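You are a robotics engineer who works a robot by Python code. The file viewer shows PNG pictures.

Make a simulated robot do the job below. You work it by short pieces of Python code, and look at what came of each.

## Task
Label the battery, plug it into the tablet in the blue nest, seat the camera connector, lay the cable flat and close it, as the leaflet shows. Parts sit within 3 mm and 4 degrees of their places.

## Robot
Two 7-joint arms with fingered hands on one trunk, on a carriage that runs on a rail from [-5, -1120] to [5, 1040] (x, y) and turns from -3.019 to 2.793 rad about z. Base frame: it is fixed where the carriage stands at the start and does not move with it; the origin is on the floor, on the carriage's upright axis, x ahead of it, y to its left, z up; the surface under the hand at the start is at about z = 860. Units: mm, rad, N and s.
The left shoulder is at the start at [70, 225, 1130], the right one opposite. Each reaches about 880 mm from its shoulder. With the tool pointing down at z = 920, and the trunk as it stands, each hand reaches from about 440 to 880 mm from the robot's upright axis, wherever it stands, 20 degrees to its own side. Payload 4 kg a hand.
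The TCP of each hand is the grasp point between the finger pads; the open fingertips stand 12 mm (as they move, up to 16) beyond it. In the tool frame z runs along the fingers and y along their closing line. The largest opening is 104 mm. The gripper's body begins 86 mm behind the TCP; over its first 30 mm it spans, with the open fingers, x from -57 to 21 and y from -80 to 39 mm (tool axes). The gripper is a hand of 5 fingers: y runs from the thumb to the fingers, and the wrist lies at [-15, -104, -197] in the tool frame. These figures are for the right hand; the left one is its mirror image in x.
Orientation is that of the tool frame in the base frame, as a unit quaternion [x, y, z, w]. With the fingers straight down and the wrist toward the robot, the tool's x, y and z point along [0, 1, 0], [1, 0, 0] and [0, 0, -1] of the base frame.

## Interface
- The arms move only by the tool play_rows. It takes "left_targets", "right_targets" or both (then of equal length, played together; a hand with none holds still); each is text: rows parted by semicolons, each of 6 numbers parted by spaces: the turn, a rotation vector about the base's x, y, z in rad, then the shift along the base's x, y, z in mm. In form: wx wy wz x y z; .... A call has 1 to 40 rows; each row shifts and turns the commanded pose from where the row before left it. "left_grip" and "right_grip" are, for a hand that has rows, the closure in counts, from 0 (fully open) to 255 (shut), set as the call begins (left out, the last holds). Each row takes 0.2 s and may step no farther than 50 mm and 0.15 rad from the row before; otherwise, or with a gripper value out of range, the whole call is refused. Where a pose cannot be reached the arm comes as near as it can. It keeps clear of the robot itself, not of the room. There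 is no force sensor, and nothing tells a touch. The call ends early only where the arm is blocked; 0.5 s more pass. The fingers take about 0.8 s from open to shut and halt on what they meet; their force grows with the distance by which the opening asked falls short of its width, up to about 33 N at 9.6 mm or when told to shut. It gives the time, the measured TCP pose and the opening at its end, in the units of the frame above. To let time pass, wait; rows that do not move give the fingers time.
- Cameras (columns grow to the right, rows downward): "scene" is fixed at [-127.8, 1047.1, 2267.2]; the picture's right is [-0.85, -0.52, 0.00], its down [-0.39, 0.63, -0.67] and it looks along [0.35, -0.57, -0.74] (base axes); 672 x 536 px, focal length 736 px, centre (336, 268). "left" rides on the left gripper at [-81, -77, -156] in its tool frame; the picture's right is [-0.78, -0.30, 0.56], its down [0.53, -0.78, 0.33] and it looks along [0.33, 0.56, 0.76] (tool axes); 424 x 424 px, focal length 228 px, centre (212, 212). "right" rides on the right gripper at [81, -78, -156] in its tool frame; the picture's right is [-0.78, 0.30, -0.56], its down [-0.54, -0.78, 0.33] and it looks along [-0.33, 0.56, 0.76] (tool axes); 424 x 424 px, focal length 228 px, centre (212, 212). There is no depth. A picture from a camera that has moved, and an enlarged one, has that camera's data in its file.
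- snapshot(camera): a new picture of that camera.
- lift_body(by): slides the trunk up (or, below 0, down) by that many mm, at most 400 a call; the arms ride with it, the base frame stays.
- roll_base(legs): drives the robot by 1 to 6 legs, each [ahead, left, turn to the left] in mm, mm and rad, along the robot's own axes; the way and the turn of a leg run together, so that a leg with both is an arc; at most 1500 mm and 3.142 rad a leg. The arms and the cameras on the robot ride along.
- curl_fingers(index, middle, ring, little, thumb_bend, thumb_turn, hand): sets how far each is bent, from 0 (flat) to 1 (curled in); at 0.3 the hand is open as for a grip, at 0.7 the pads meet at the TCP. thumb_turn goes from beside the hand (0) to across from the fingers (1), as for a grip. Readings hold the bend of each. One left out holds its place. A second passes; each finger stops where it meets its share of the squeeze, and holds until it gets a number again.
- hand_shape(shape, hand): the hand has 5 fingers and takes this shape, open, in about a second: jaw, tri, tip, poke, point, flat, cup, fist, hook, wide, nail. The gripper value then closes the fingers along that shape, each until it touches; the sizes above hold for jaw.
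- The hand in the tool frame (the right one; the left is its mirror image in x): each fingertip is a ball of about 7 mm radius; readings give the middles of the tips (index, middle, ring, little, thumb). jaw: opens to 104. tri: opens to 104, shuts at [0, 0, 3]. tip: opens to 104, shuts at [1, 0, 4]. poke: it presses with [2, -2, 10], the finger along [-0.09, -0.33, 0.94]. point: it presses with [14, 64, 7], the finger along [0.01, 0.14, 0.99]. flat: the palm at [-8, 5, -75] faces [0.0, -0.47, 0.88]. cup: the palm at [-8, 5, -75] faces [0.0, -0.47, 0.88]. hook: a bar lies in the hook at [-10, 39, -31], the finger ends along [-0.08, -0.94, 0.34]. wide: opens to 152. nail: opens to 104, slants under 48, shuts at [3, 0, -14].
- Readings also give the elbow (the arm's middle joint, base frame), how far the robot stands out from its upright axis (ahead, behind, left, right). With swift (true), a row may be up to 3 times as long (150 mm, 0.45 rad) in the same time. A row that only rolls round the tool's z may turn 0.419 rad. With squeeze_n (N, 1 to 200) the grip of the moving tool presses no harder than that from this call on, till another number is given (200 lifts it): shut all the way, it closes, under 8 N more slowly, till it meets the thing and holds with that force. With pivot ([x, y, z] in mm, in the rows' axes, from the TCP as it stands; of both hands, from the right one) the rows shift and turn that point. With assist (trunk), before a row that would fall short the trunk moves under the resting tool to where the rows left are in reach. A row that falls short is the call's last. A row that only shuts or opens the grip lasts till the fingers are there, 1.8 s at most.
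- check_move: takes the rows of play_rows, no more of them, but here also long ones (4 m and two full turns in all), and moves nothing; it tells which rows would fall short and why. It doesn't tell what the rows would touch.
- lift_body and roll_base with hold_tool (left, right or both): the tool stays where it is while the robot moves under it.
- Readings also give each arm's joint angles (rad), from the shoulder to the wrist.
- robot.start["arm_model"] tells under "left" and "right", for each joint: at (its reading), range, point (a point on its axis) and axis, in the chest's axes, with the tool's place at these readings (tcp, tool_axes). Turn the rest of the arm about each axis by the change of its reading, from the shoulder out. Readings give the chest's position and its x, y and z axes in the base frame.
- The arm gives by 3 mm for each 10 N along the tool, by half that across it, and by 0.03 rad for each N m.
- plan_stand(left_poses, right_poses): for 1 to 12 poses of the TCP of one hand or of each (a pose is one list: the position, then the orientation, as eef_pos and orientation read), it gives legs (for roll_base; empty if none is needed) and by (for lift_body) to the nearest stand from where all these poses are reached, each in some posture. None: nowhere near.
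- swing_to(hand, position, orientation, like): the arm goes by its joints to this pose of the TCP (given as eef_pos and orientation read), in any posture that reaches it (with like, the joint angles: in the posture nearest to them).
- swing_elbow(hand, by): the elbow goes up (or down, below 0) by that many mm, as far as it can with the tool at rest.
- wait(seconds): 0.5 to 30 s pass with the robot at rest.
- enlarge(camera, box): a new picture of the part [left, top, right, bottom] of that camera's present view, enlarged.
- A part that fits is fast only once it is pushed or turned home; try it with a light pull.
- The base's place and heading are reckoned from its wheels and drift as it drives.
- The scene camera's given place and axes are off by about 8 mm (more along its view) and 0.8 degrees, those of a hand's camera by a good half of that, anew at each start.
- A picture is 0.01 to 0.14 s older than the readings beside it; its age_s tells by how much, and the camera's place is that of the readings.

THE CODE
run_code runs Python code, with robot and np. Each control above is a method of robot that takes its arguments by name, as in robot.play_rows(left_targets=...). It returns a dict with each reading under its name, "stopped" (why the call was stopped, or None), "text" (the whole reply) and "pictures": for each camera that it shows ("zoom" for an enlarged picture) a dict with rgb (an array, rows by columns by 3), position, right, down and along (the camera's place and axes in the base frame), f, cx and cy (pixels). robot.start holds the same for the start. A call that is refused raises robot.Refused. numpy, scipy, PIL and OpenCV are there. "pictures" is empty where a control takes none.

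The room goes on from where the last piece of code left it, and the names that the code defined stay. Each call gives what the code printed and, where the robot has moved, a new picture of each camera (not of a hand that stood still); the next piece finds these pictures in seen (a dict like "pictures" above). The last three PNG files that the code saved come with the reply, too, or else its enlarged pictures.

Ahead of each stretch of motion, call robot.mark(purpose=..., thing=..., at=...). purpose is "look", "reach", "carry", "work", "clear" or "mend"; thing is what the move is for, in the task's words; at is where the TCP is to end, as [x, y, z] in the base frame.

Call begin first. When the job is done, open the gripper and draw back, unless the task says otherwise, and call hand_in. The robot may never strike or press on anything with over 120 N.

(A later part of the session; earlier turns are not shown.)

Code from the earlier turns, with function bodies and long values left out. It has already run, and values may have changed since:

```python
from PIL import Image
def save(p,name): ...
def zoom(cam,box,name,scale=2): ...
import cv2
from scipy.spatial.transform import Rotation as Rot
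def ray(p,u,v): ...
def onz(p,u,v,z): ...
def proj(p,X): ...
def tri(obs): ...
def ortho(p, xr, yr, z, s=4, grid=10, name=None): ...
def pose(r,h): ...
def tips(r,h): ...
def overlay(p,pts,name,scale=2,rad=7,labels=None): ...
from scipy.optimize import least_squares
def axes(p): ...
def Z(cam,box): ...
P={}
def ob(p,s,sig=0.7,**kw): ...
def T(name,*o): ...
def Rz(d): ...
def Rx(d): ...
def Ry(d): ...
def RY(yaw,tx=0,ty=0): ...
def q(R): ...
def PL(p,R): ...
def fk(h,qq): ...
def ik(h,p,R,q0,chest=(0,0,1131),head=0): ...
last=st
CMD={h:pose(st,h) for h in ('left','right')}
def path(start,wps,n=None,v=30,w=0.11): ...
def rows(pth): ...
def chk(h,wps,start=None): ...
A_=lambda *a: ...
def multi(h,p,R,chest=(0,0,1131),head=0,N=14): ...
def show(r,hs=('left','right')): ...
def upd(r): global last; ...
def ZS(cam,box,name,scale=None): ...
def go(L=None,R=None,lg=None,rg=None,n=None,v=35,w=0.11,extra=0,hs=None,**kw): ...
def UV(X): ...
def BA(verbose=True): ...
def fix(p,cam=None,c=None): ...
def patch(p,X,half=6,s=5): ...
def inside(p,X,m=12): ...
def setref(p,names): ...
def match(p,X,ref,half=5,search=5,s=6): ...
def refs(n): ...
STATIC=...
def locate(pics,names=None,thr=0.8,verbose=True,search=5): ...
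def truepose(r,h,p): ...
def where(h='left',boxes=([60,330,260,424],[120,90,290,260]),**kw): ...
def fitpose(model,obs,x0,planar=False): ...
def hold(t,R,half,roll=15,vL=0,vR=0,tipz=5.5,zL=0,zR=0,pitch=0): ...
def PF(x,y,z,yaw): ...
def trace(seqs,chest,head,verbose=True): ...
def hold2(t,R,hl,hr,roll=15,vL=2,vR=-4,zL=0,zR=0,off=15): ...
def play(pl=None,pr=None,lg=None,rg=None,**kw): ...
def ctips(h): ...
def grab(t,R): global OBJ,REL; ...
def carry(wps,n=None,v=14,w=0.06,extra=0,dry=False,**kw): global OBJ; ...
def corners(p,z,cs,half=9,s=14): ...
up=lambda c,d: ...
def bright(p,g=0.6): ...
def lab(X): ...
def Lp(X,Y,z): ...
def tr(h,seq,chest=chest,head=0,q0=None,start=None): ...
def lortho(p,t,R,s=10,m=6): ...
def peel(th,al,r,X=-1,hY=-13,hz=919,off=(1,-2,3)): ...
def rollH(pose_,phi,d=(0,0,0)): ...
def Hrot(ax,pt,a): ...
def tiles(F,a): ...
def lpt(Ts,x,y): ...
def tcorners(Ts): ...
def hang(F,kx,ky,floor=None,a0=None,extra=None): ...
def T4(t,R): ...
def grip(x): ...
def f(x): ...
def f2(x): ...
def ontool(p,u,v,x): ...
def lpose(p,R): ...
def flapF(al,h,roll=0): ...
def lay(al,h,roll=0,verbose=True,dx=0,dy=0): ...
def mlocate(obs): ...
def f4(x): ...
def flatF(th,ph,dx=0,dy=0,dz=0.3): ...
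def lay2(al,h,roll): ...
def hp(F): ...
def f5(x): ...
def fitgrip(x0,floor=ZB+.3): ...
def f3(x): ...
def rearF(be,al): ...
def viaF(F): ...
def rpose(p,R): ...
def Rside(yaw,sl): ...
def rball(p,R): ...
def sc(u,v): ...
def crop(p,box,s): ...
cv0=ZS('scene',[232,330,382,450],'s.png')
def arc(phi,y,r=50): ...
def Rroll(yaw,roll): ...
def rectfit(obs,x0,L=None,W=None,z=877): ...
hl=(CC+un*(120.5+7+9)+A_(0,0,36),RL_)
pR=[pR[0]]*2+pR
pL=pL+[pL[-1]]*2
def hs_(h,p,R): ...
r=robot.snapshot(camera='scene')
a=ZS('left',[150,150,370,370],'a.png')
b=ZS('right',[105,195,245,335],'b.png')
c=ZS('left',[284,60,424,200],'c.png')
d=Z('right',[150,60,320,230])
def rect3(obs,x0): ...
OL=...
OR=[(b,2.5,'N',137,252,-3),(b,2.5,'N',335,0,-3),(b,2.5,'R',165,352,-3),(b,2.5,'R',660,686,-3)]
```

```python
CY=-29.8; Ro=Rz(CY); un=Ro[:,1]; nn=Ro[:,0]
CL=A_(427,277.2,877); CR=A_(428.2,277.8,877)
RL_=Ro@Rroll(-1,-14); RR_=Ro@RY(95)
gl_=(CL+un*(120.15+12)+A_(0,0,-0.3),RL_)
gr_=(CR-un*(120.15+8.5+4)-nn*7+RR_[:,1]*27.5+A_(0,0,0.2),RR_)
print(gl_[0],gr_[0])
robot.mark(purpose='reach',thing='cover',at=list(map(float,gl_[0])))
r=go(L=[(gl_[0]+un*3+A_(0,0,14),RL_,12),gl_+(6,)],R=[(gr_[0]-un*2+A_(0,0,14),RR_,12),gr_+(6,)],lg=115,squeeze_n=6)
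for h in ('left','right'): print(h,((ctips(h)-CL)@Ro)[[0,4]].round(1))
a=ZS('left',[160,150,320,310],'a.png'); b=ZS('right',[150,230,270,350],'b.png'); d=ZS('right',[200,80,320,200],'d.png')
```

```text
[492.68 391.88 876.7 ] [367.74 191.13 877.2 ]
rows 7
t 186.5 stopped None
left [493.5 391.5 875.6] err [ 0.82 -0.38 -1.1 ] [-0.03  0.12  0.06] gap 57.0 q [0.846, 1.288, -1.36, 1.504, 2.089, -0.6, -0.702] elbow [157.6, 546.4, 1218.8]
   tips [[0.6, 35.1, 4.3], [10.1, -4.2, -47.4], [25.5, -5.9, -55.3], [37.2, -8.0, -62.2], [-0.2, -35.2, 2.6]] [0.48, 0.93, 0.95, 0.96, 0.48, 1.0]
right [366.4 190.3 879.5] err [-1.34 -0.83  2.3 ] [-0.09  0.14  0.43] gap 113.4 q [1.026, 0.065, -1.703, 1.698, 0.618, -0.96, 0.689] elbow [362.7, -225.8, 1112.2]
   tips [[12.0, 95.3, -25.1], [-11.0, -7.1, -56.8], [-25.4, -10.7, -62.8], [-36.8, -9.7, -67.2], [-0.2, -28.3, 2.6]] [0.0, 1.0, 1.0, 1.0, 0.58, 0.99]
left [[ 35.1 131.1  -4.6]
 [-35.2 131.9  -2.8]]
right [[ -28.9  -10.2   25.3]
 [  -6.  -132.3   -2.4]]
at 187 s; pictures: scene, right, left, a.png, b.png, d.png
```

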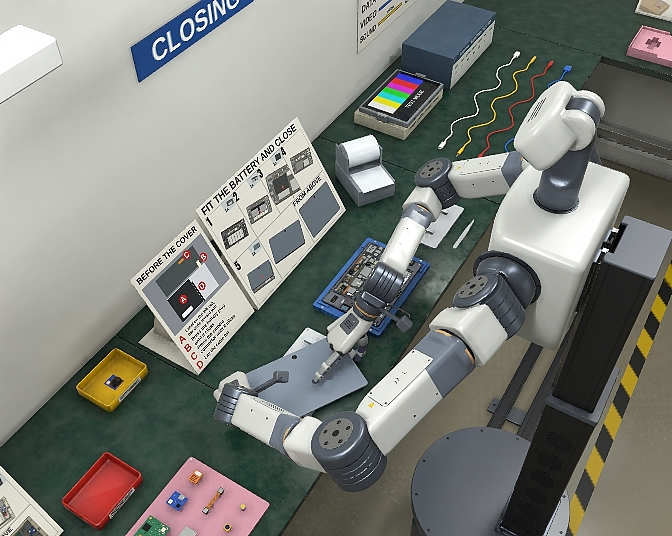

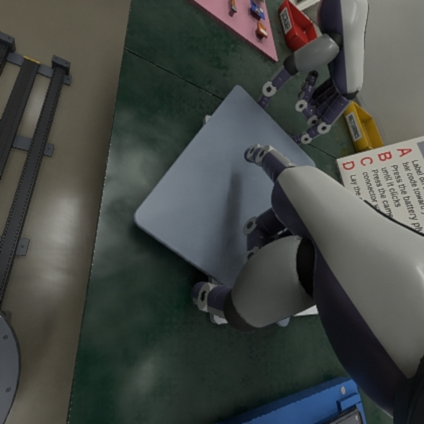

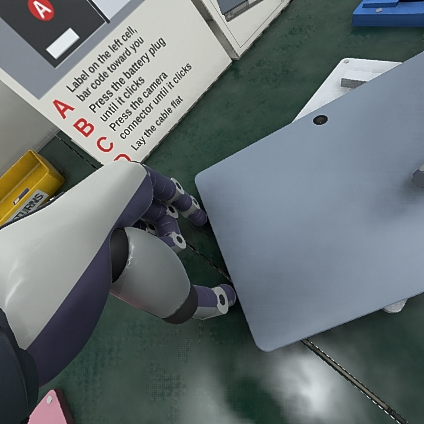

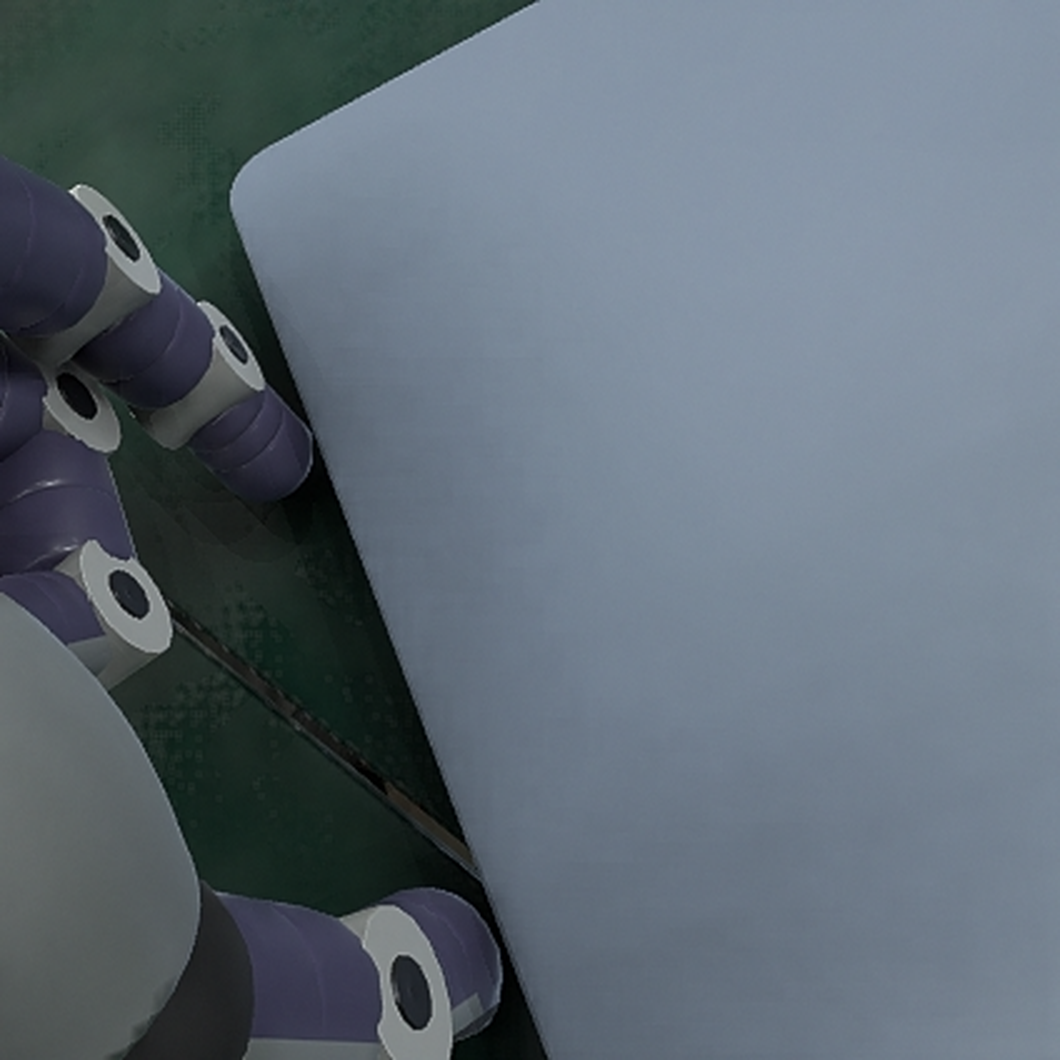

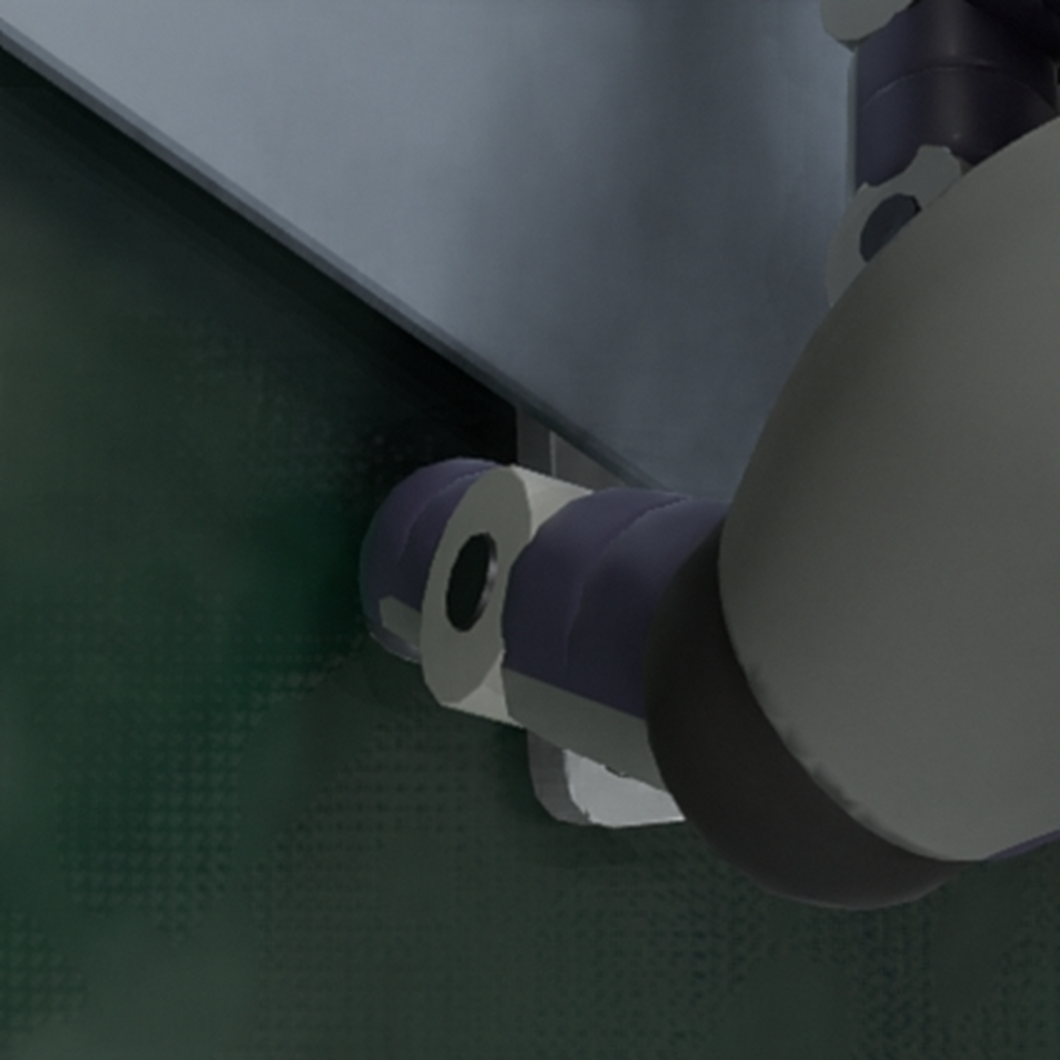

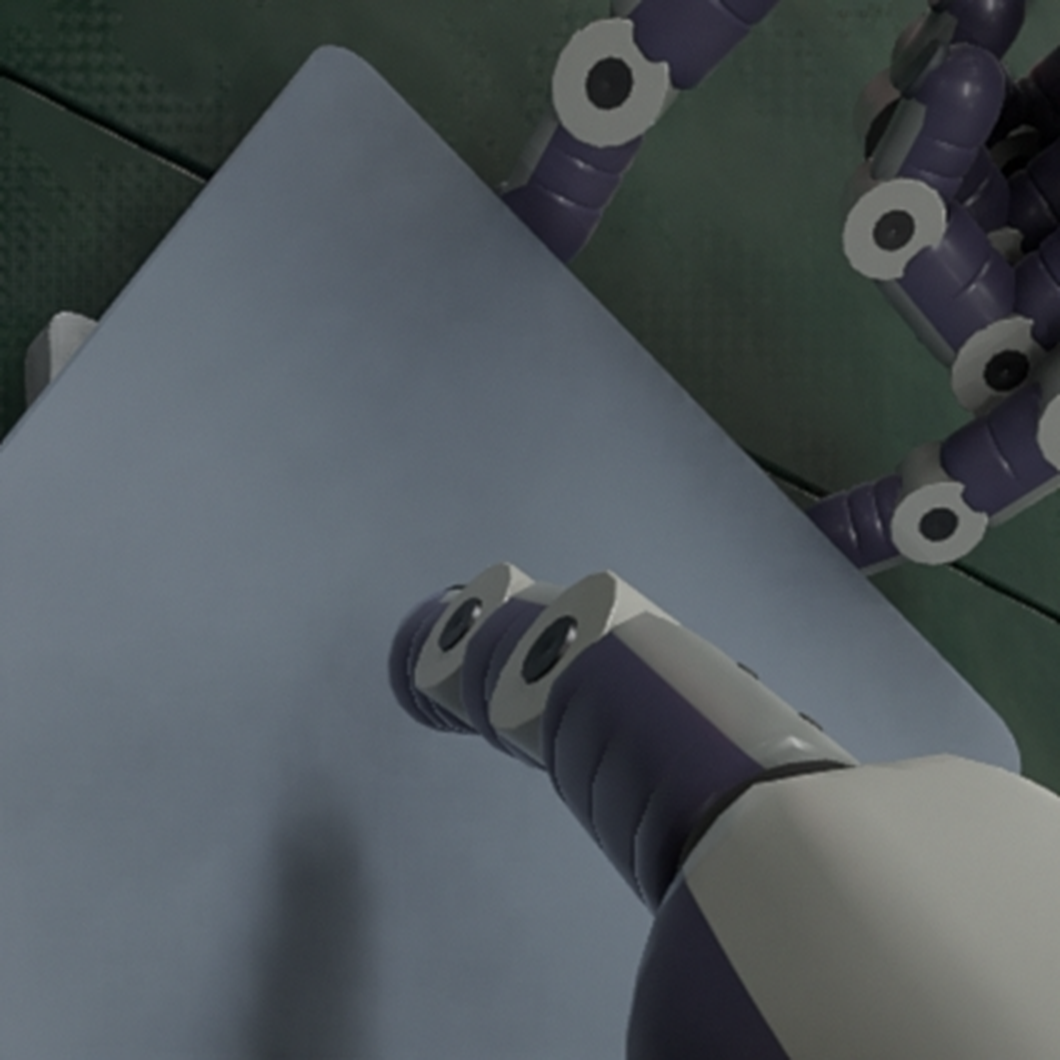

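```python
from scipy.ndimage import map_coordinates, gaussian_filter1d
CLn,CWd=240.3,159.5
def cpose(x): return x[:3],Rot.from_rotvec([x[3],x[4],0]).as_matrix()@Rz(x[5])
def cedges(step=5):
    E=[]
    for s in np.arange(-CLn/2+14,CLn/2-13,step): E+=[('F',A_(CWd/2,s,0),A_(1,0,0),A_(0,1,0)),('N',A_(-CWd/2,s,0),A_(-1,0,0),A_(0,1,0))]
    for s in np.arange(-CWd/2+14,CWd/2-13,step): E+=[('L',A_(s,CLn/2,0),A_(0,1,0),A_(1,0,0)),('R',A_(s,-CLn/2,0),A_(0,-1,0),A_(1,0,0))]
    return E
def cfit(pics,x0,sd=(5,5,5,0.003,0.003,2),search=(4,2,1.2),name=None,edges='FNLR',thr=6):
    x=np.array(x0,float); x0=x.copy()
    for sr in search:
        M=[]; t,R=cpose(x)
        for ip,p in enumerate(pics):
            fp=fix(p); im=p['rgb'].astype(float); g=im.mean(2)
            for e,X,n,tg_ in cedges():
                if e not in edges: continue
                side=(fp['position']-(t+R@X))@(R@n)>0
                Xl=X+A_(0,0,-3.2 if side else -0.9); W=t+R@Xl
                if not inside(fp,W,8): continue
                uv=proj(fp,W); dt=proj(fp,W+R@tg_)-uv; dt/=np.linalg.norm(dt); nv=A_(-dt[1],dt[0]); k=(proj(fp,W+R@n)-uv)@nv
                if k<0: nv=-nv; k=-k
                s=np.arange(-sr*k-2,sr*k+2,0.25)
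                prof=np.mean([map_coordinates(g,((uv+o*dt)[None]+s[:,None]*nv-0.5).T[::-1],order=1,mode='nearest') for o in (-1.5,0,1.5)],0)
                dg=-gaussian_filter1d(prof,2.5,order=1)*4
                pk=[i for i in range(2,len(s)-2) if dg[i]>=dg[i-1] and dg[i]>dg[i+1] and dg[i]>max(thr*0.5,0.4*dg.max())]
                if not pk: continue
                i=pk[-1] if side else pk[int(np.argmax(dg[pk]))]
                q=proj(fp,t+R@(X-4*n)); col=im[int(np.clip(q[1],0,im.shape[0]-1)),int(np.clip(q[0],0,im.shape[1]-1))]
                if not (col[2]>col[1]>col[0] and 1.12<col[2]/col[0]<1.5 and col[1]/col[0]>1.04 and col.mean()>60): continue
                M.append((ip,fp,e,Xl,uv+s[i]*nv,nv,k))
        def f(x):
            t,R=cpose(x); return np.concatenate([[(proj(fp,t+R@Xl)-uv)@nv/k/0.3 for ip,fp,e,Xl,uv,nv,k in M],(x-x0)/np.array(sd)])
        s_=least_squares(f,x,loss='cauchy',x_scale=sd); x=s_.x
    res=s_.fun[:len(M)]*0.3
    print('cover',x[:3].round(2),'tilt',np.degrees(x[3:5]).round(2),'yaw',round(x[5],2),{e:(sum(m[2]==e for m in M),round(float(np.median([r_ for m,r_ in zip(M,res) if m[2]==e])),2)) for e in 'FNLR' if any(m[2]==e for m in M)})
    if name:
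        ims=[]
        for ip,p in enumerate(pics):
            im=cv2.resize(p['rgb'],None,fx=2,fy=2,interpolation=cv2.INTER_CUBIC)
            for m,r_ in zip(M,res):
                if m[0]==ip: cv2.circle(im,tuple(int(round(v*2)) for v in m[4]),2,(0,255,0) if abs(r_)<0.6 else (255,0,0),-1)
            ims.append(im)
        Image.fromarray(np.hstack(ims)).save(name)
    return x
fl=Z('left',[170,40,424,370]); fr=Z('right',[120,70,340,300])
xl=cfit([fl,a],[427.5,277,877,0,0,-29.8],name='a.png'); xr=cfit([fr,b,d],[427.5,277,877,0,0,-29.8],name='b.png')
for h,x in (('left',xl),('right',xr)):
    t,R=cpose(x); print(h,((tips(last,h)-t)@R)[[0,4]].round(1))
```

```text
cover [427.78 277.71 878.77] tilt [-0.92  0.01] yaw -30.08 {'F': (36, -0.02), 'N': (16, -0.03), 'L': (50, -0.01)}
cover [428.68 279.09 874.11] tilt [-0.04 -0.67] yaw -30.07 {'N': (63, -0.01), 'L': (54, 0.02), 'R': (27, 0.01)}
left [[ 34.9 130.6  -6. ]
 [-35.4 131.1  -3.5]]
right [[ -30.5  -14.2   30.7]
 [  -6.4 -136.2    3.6]]
at 187 s; pictures: a.png
```

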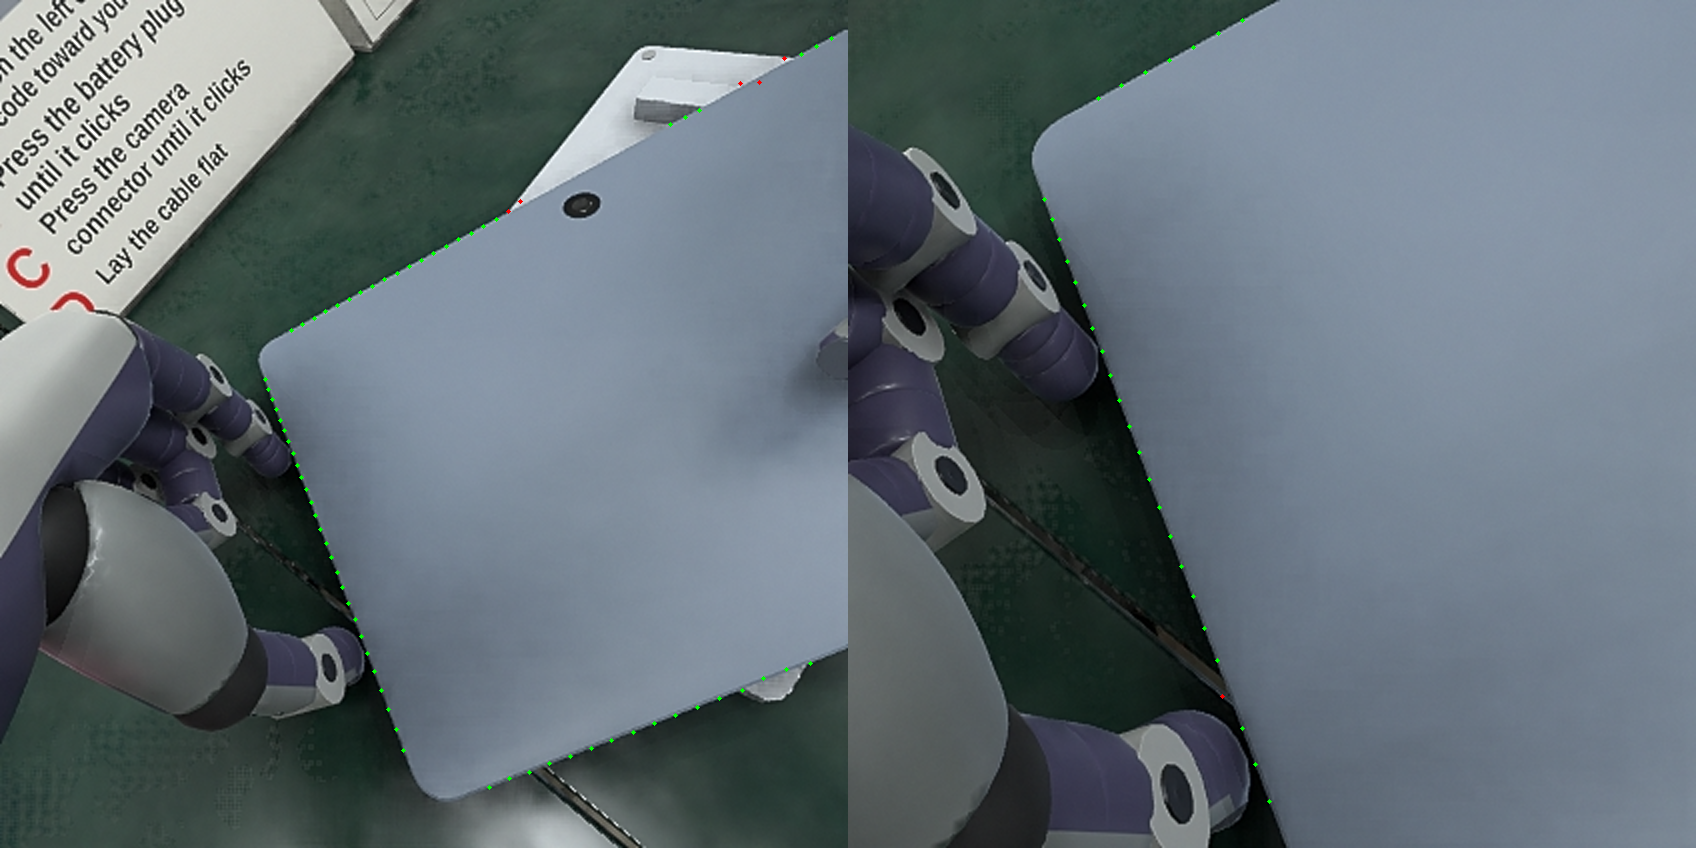

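```python
e=ZS('right',[215,324,365,424],'a.png'); g_=ZS('scene',[340,325,390,365],'s.png')
for n in STATIC:
    if n in P and inside(fix(e),P[n],2): print(n,(proj(fix(e),P[n])*2.5).round(),end='; ')
print(e['rgb'].shape, e['position'], b['position'], fr['position'])
print(proj(fix(g_),tips(last,'right')[4])*2)
```

```text
ndotFL [899. 808.]; scrK [ 995. 1002.]; cdot [719. 224.]; (424, 424, 3) [ 261.5  155.7 1033.6] [ 261.5  155.7 1033.6] [ 261.5  155.7 1033.6]
[498.16 863.74]
at 187 s; pictures: a.png, s.png
```

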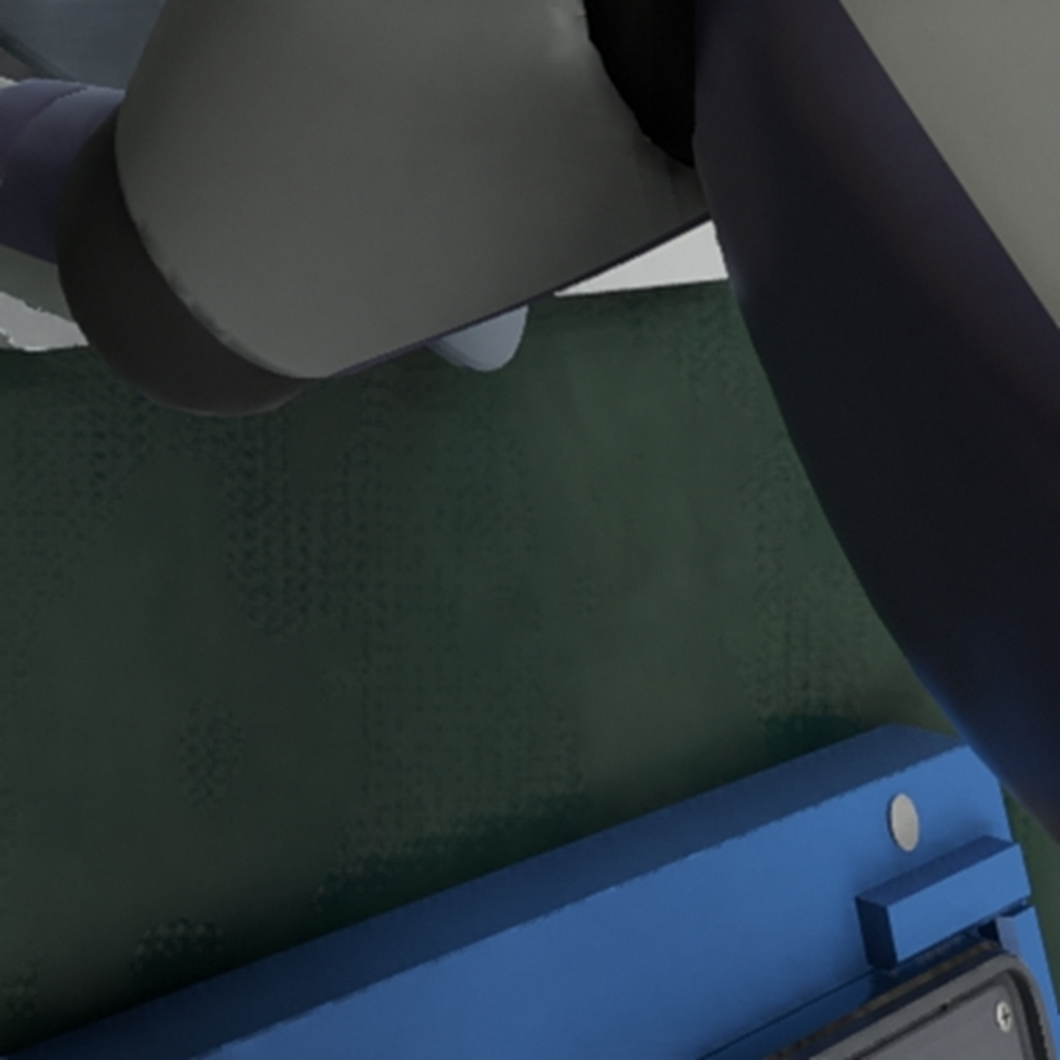

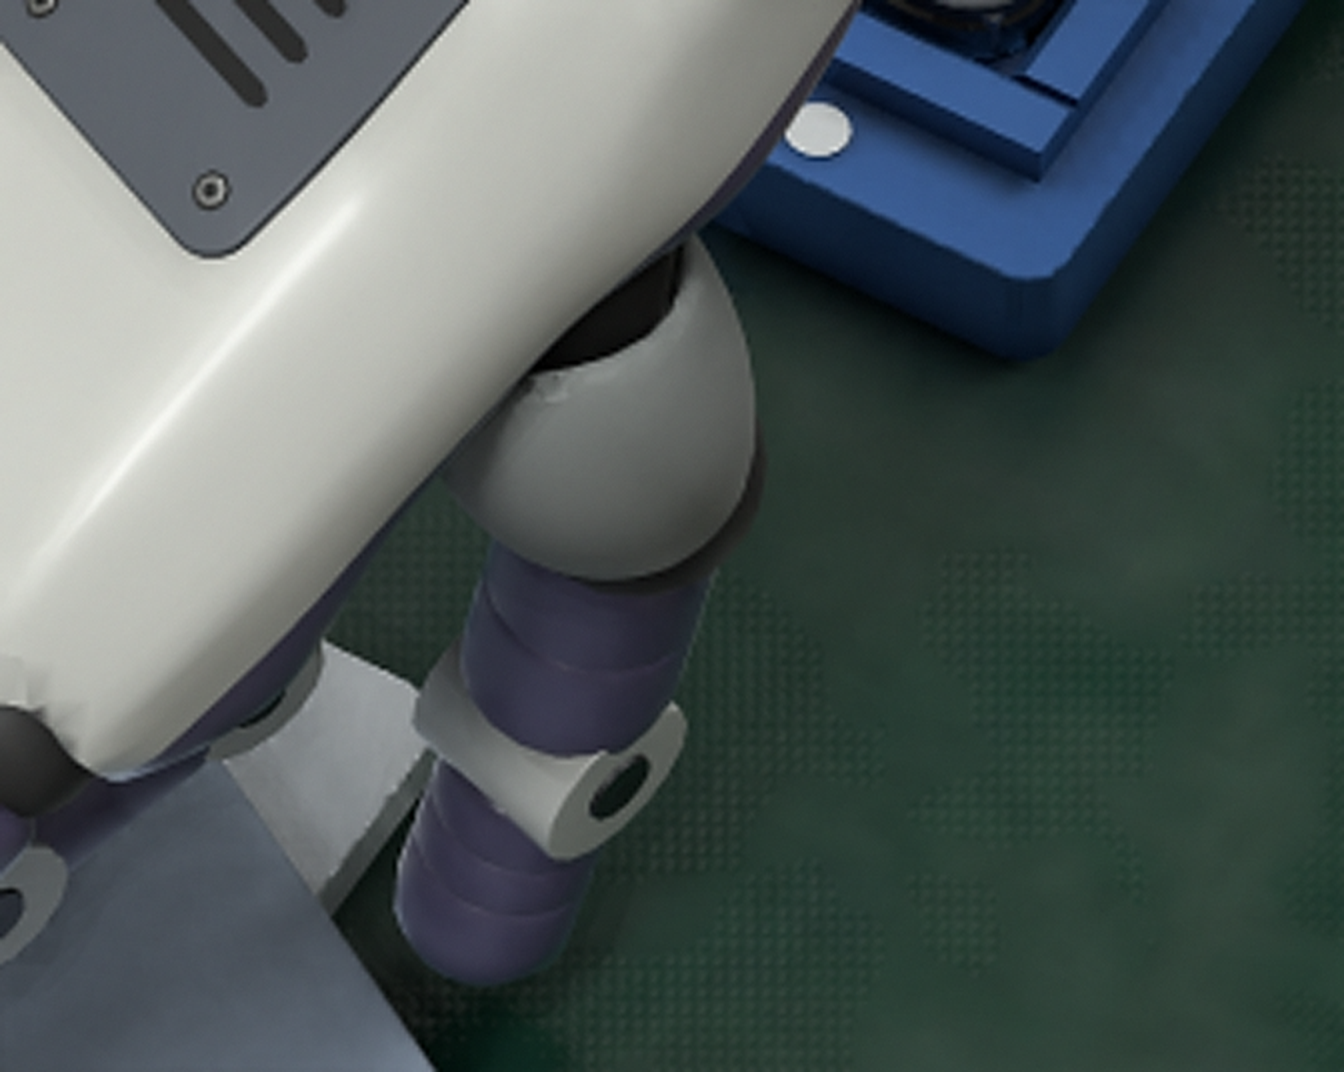

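```python
hub=T('hub',(g_,2,620,785),(b,2.5,471,582)); ball=T('ball',(g_,2,484,902),(b,2.5,447,560))
for z in (873,875,877,879):
    A1=[onz(fix(g_),u/2,v/2,z) for u,v in [(225,763),(436,1072)]]; A2=[onz(fix(b),u/2.5,v/2.5,z) for u,v in [(0,31),(400,312)]]
    print(z,[round((X-CL)@un,1) for X in A1],[round((X-CL)@un,1) for X in A2])
print('ball u',(ball-CL)@un,'tip reading',tips(last,'right')[4],(tips(last,'right')[4]-CL)@un, proj(fix(b),tips(last,'right')[4])*2.5)
print(onz(fix(e),903/2.5,822/2.5,872.4),P['ndotFL'],onz(fix(g_),818/2,129/2,872.4),P['ndotNL'])
```

```text
hub [344.4  162.47 893.71] [0.15 0.15]
ball [355.91 164.9  871.13] [0.04 0.04]
873 [np.float64(-119.9), np.float64(-119.5)] [np.float64(-117.7), np.float64(-117.7)]
875 [np.float64(-119.2), np.float64(-118.8)] [np.float64(-118.5), np.float64(-118.6)]
877 [np.float64(-118.4), np.float64(-118.0)] [np.float64(-119.4), np.float64(-119.4)]
879 [np.float64(-117.7), np.float64(-117.3)] [np.float64(-120.3), np.float64(-120.3)]
ball u -132.78114498106916 tip reading [354.9  164.44 876.97] -133.6861526431085 [472.9  562.32]
[508.62  74.51 872.4 ] [508.41  76.1  872.43] [372.11  77.09 872.4 ] [372.25  76.48 872.38]
at 187 s; pictures: none, as the robot has not moved
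```

```python
robot.mark(purpose='reach',thing='cover',at=list(map(float,CMD['left'][0]-un*3.5)))
r=go(L=[(CMD['left'][0]-un*3.5,RL_)],R=[(CMD['right'][0]+un*5+A_(0,0,-0.8),RR_)],n=3)
r=upd(robot.curl_fingers(thumb_bend=0.68,hand='right')); show(r); print(r['chest axes'])
a=ZS('left',[160,150,320,310],'a.png'); b=ZS('right',[150,230,270,350],'b.png'); g_=ZS('scene',[340,325,390,365],'s.png')
```

```text
rows 3
t 187.4 stopped None
left [489.3 389.3 875.7] err [-1.64  0.46 -1.  ] [0.03 0.04 0.23] gap 56.9 q [0.846, 1.293, -1.361, 1.52, 2.077, -0.592, -0.688] elbow [155.4, 545.8, 1222.1]
   tips [[0.6, 35.1, 4.3], [10.1, -4.2, -47.4], [25.5, -5.9, -55.3], [37.2, -8.0, -62.2], [-0.2, -35.2, 2.6]] [0.48, 0.93, 0.95, 0.96, 0.48, 1.0]
right [368.7 197.  877.6] err [-1.52  1.53  1.2 ] [-0.2   0.16  0.43] gap 113.4 q [1.025, 0.049, -1.702, 1.674, 0.623, -0.953, 0.681] elbow [359.2, -225.0, 1112.4]
   tips [[12.0, 95.3, -25.1], [-11.0, -7.1, -56.8], [-25.4, -10.7, -62.8], [-36.8, -9.7, -67.2], [-0.2, -28.3, 2.6]] [0.0, 1.0, 1.0, 1.0, 0.58, 0.99]
t 188.5 stopped None
left [489.3 389.6 875.7] err [-1.64  0.76 -1.  ] [0.03 0.04 0.23] gap 57.8 q [0.846, 1.293, -1.361, 1.52, 2.079, -0.592, -0.688] elbow [155.4, 545.8, 1222.1]
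   tips [[0.4, 36.2, 3.5], [10.1, -4.2, -47.4], [25.5, -5.9, -55.3], [37.2, -8.0, -62.2], [1.3, -36.7, 3.6]] [0.47, 0.93, 0.95, 0.96, 0.48, 1.0]
right [368.3 196.8 877.6] err [-1.92  1.33  1.2 ] [-0.09  0.14  0.43] gap 111.3 q [1.025, 0.051, -1.702, 1.676, 0.621, -0.953, 0.682] elbow [359.2, -225.0, 1112.4]
   tips [[12.0, 95.3, -25.1], [-11.0, -7.1, -56.8], [-25.4, -10.7, -62.8], [-36.8, -9.7, -67.2], [-0.3, -26.1, 5.0]] [0.0, 1.0, 1.0, 1.0, 0.58, 1.0]
[[1.0, 0.0, 0.0], [0.0, 1.0, 0.0], [0.0, 0.0, 1.0]]
at 189 s; pictures: scene, right, a.png, b.png, s.png
```

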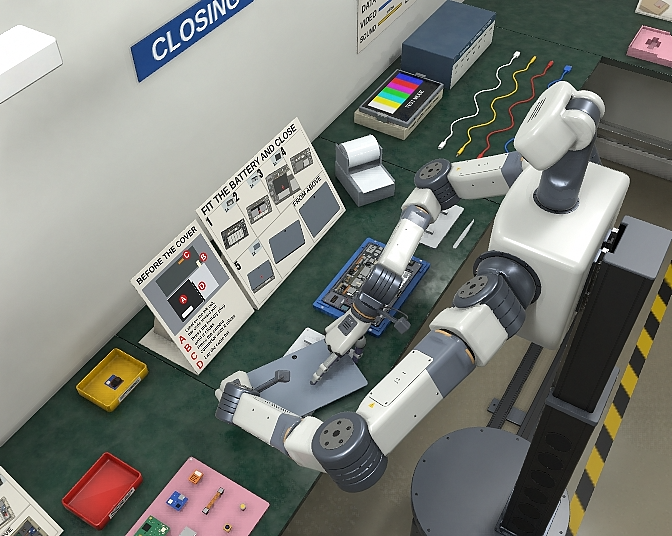

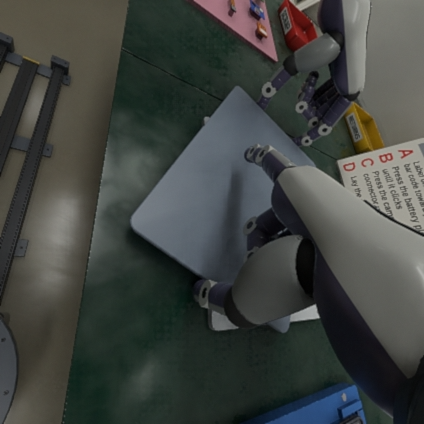

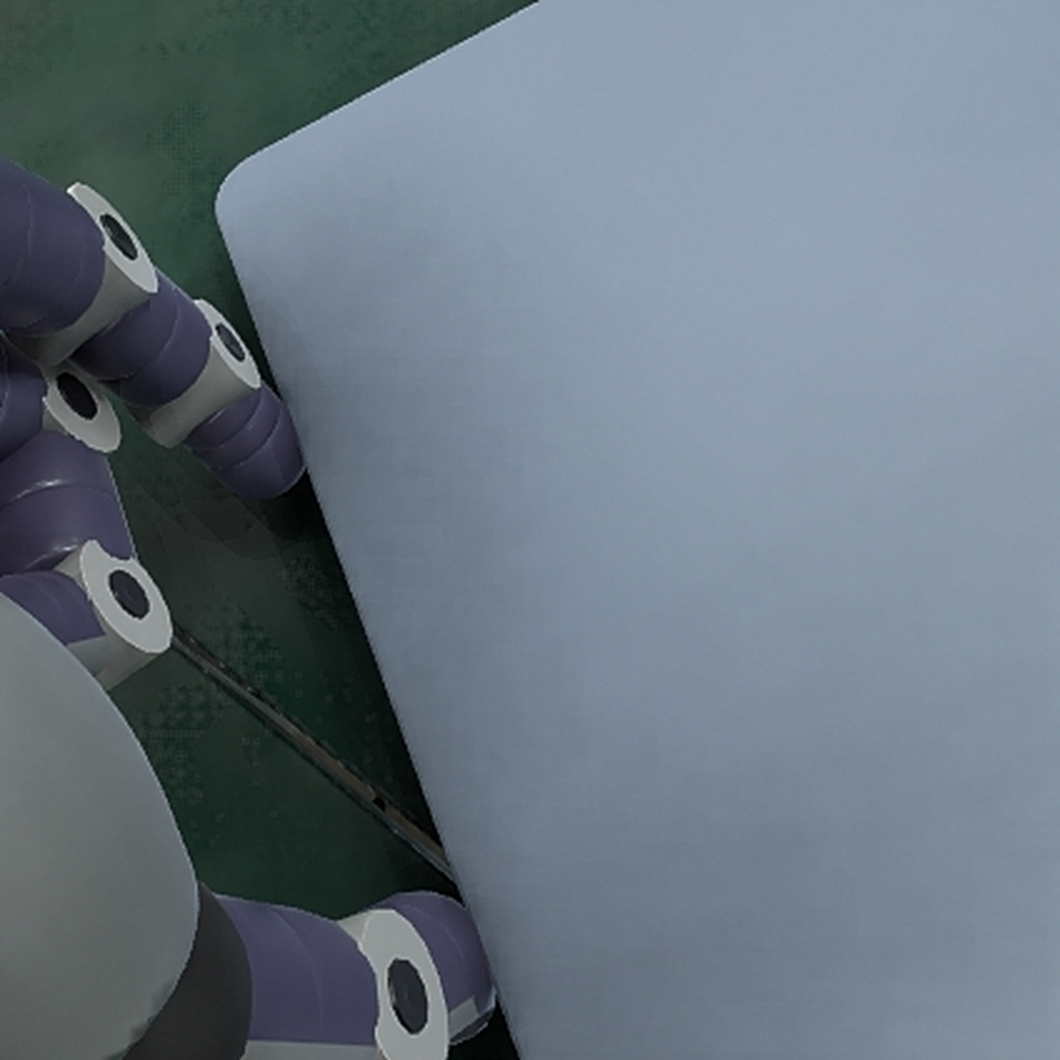

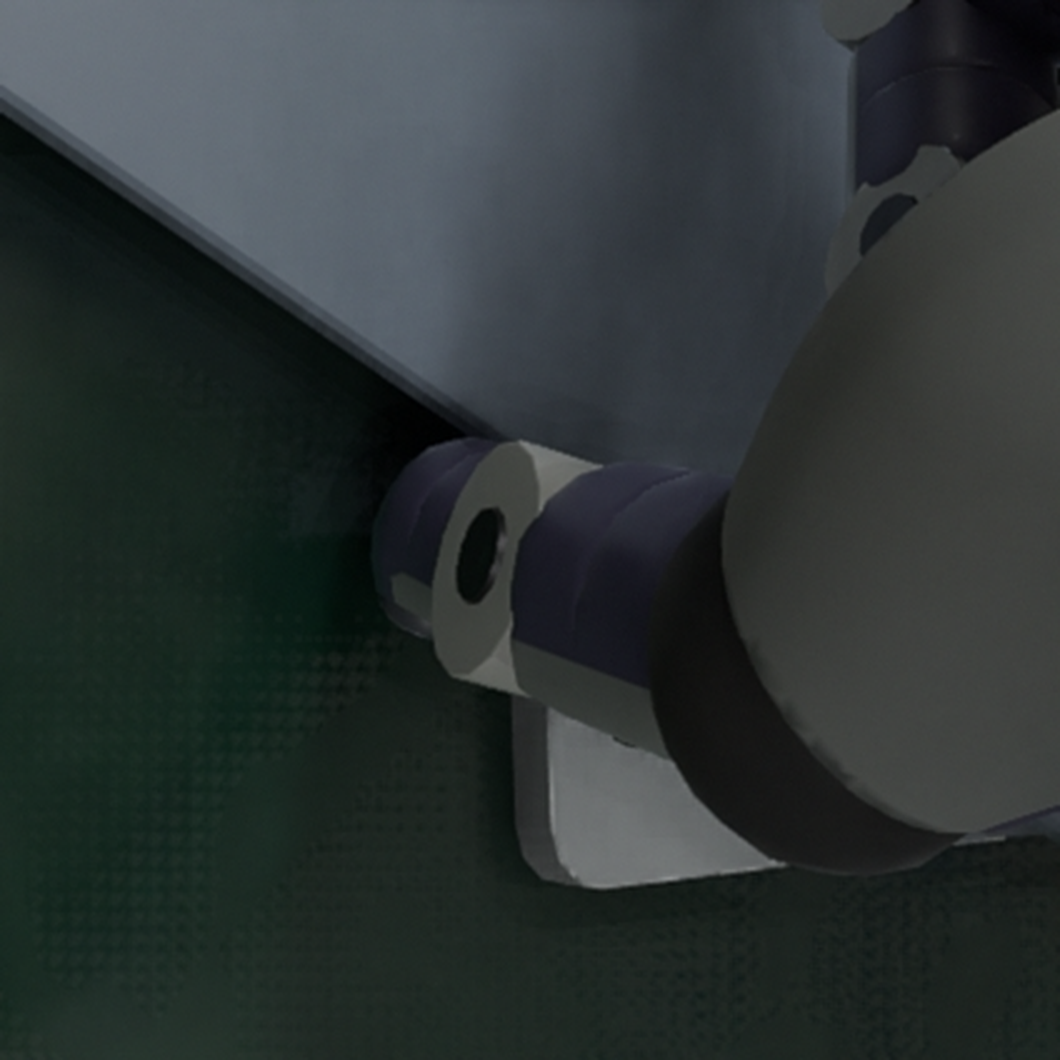

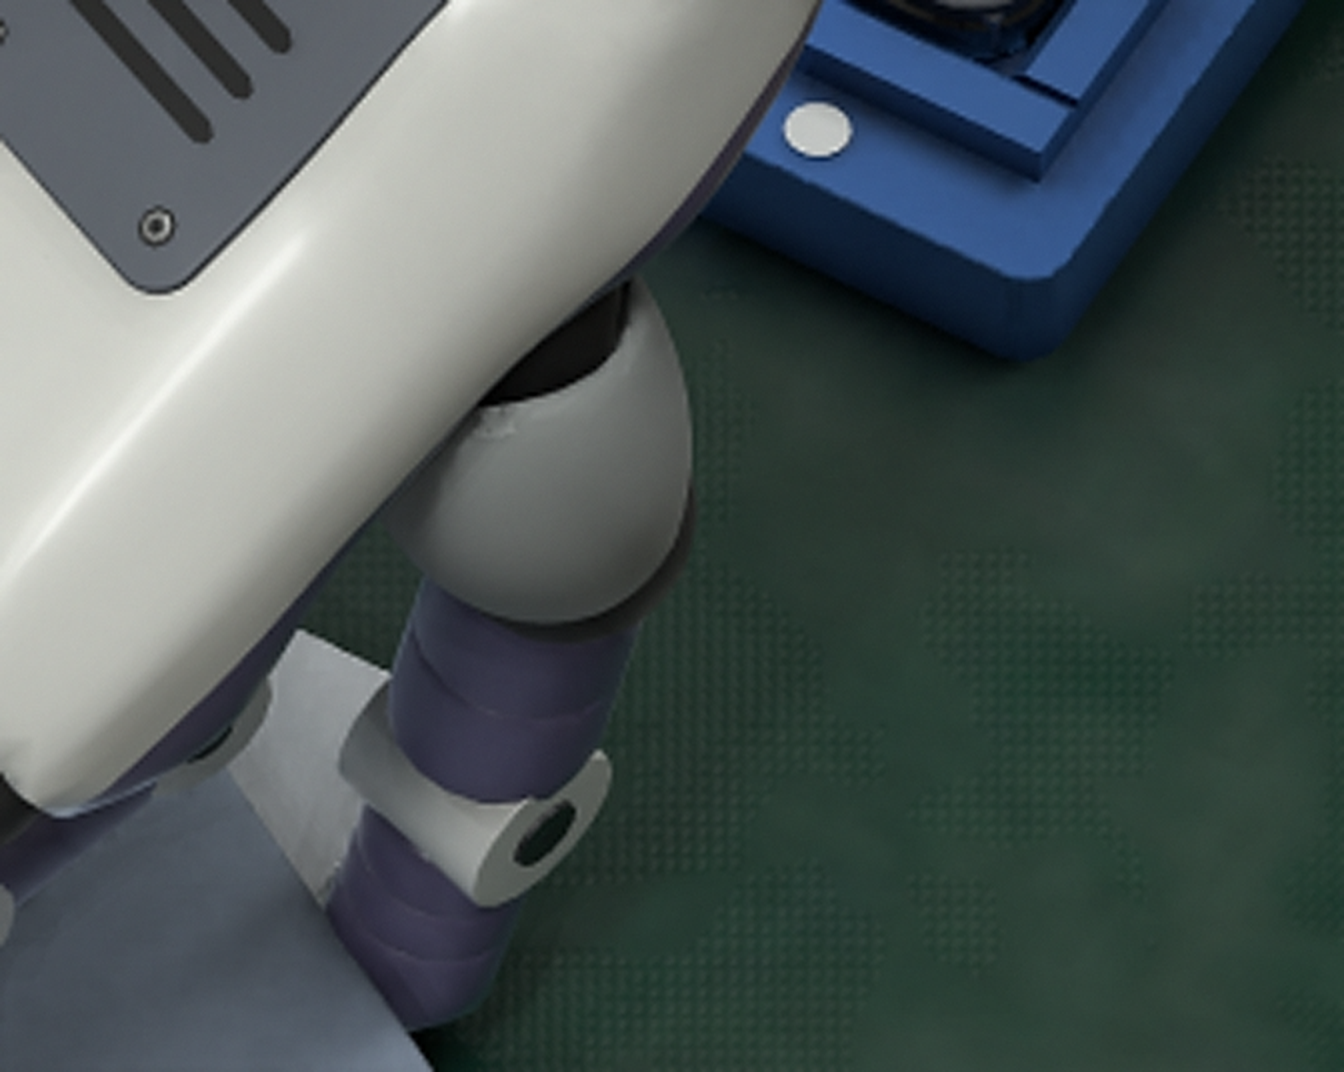

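```python
fl=Z('left',[170,40,424,370]); fr=Z('right',[120,70,340,300])
xl0=cfit([fl,a],xl,sd=(5,5,5,0.01,0.01,2)); xr0=cfit([fr,b],xr,sd=(5,5,5,0.01,0.01,2))
def inhand(h,x):
    p,R=pose(last,h); t,Rc_=cpose(x); return R.T@(t-p),R.T@Rc_
def contacts(h,x):
    t,R=cpose(x); return ((tips(last,h)-t)@R)[[0,4] if h=='left' else [4]].round(1).tolist()
print(contacts('left',xl0),contacts('right',xr0))
robot.mark(purpose='carry',thing='cover',at=[440.5,71,884])
l1_=(CMD['left'][0]-un*1,RL_); r1_=(CMD['right'][0]+un*1,RR_)
r=go(L=[l1_+(1,),up(l1_,(0,0,6))+(3,)],R=[r1_+(1,),up(r1_,(0,0,6))+(3,)],n=5); print(r['chest axes'])
a=ZS('left',[160,150,320,310],'a.png'); b=ZS('right',[150,230,270,350],'b.png'); g_=ZS('scene',[340,325,390,365],'s.png')
fl=Z('left',[170,40,424,370]); fr=Z('right',[120,70,340,300])
xl=cfit([fl,a],xl0+A_(0,0,6,0,0,0),sd=(5,5,5,0.03,0.03,2)); xr=cfit([fr,b],xr0+A_(0,0,6,0,0,0),sd=(5,5,5,0.03,0.03,2))
print(contacts('left',xl),contacts('right',xr))
```

```text
cover [426.73 278.37 877.46] tilt [-1.01 -0.16] yaw -30.19 {'F': (37, -0.02), 'N': (17, -0.04), 'L': (50, -0.02)}
cover [427.79 280.53 874.73] tilt [-0.02 -0.65] yaw -30.11 {'N': (43, -0.01), 'L': (27, 0.06), 'R': (22, 0.0)}
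[[34.3, 127.0, -3.9], [-38.6, 128.3, -3.3]] [[-6.6, -128.2, -1.3]]
rows 5
t 190.0 stopped None
left [491.1 388.5 882.1] err [ 0.66  0.53 -0.6 ] [0.03 0.02 0.07] gap 58.0 q [0.855, 1.302, -1.36, 1.536, 2.066, -0.597, -0.668] elbow [155.5, 548.2, 1223.7]
   tips [[0.4, 36.2, 3.5], [10.1, -4.2, -47.4], [25.5, -5.9, -55.3], [37.2, -8.0, -62.2], [0.1, -36.6, 2.5]] [0.47, 0.93, 0.95, 0.96, 0.48, 1.0]
right [370.2 195.8 883.7] err [-0.52 -0.54  1.3 ] [-0.09  0.14  0.43] gap 112.5 q [1.035, 0.052, -1.695, 1.684, 0.634, -0.962, 0.679] elbow [360.9, -224.4, 1117.5]
   tips [[12.0, 95.3, -25.1], [-11.0, -7.1, -56.8], [-25.4, -10.7, -62.8], [-36.8, -9.7, -67.2], [-1.5, -28.2, 3.6]] [0.0, 1.0, 1.0, 1.0, 0.58, 1.0]
[[1.0, 0.0, 0.0], [0.0, 1.0, -0.0001], [0.0, 0.0001, 1.0]]
cover [427.24 276.05 884.08] tilt [-0.94 -0.03] yaw -30.06 {'F': (38, -0.03), 'N': (17, -0.05), 'L': (50, -0.04)}
cover [429.19 278.93 880.57] tilt [ 0.01 -0.69] yaw -29.88 {'N': (43, -0.01), 'L': (27, 0.11), 'R': (21, -0.0)}
[[35.1, 128.5, -4.0], [-37.7, 129.3, -2.3]] [[-5.5, -129.4, 0.5]]
at 190 s; pictures: scene, right, left, a.png, b.png, s.png
```

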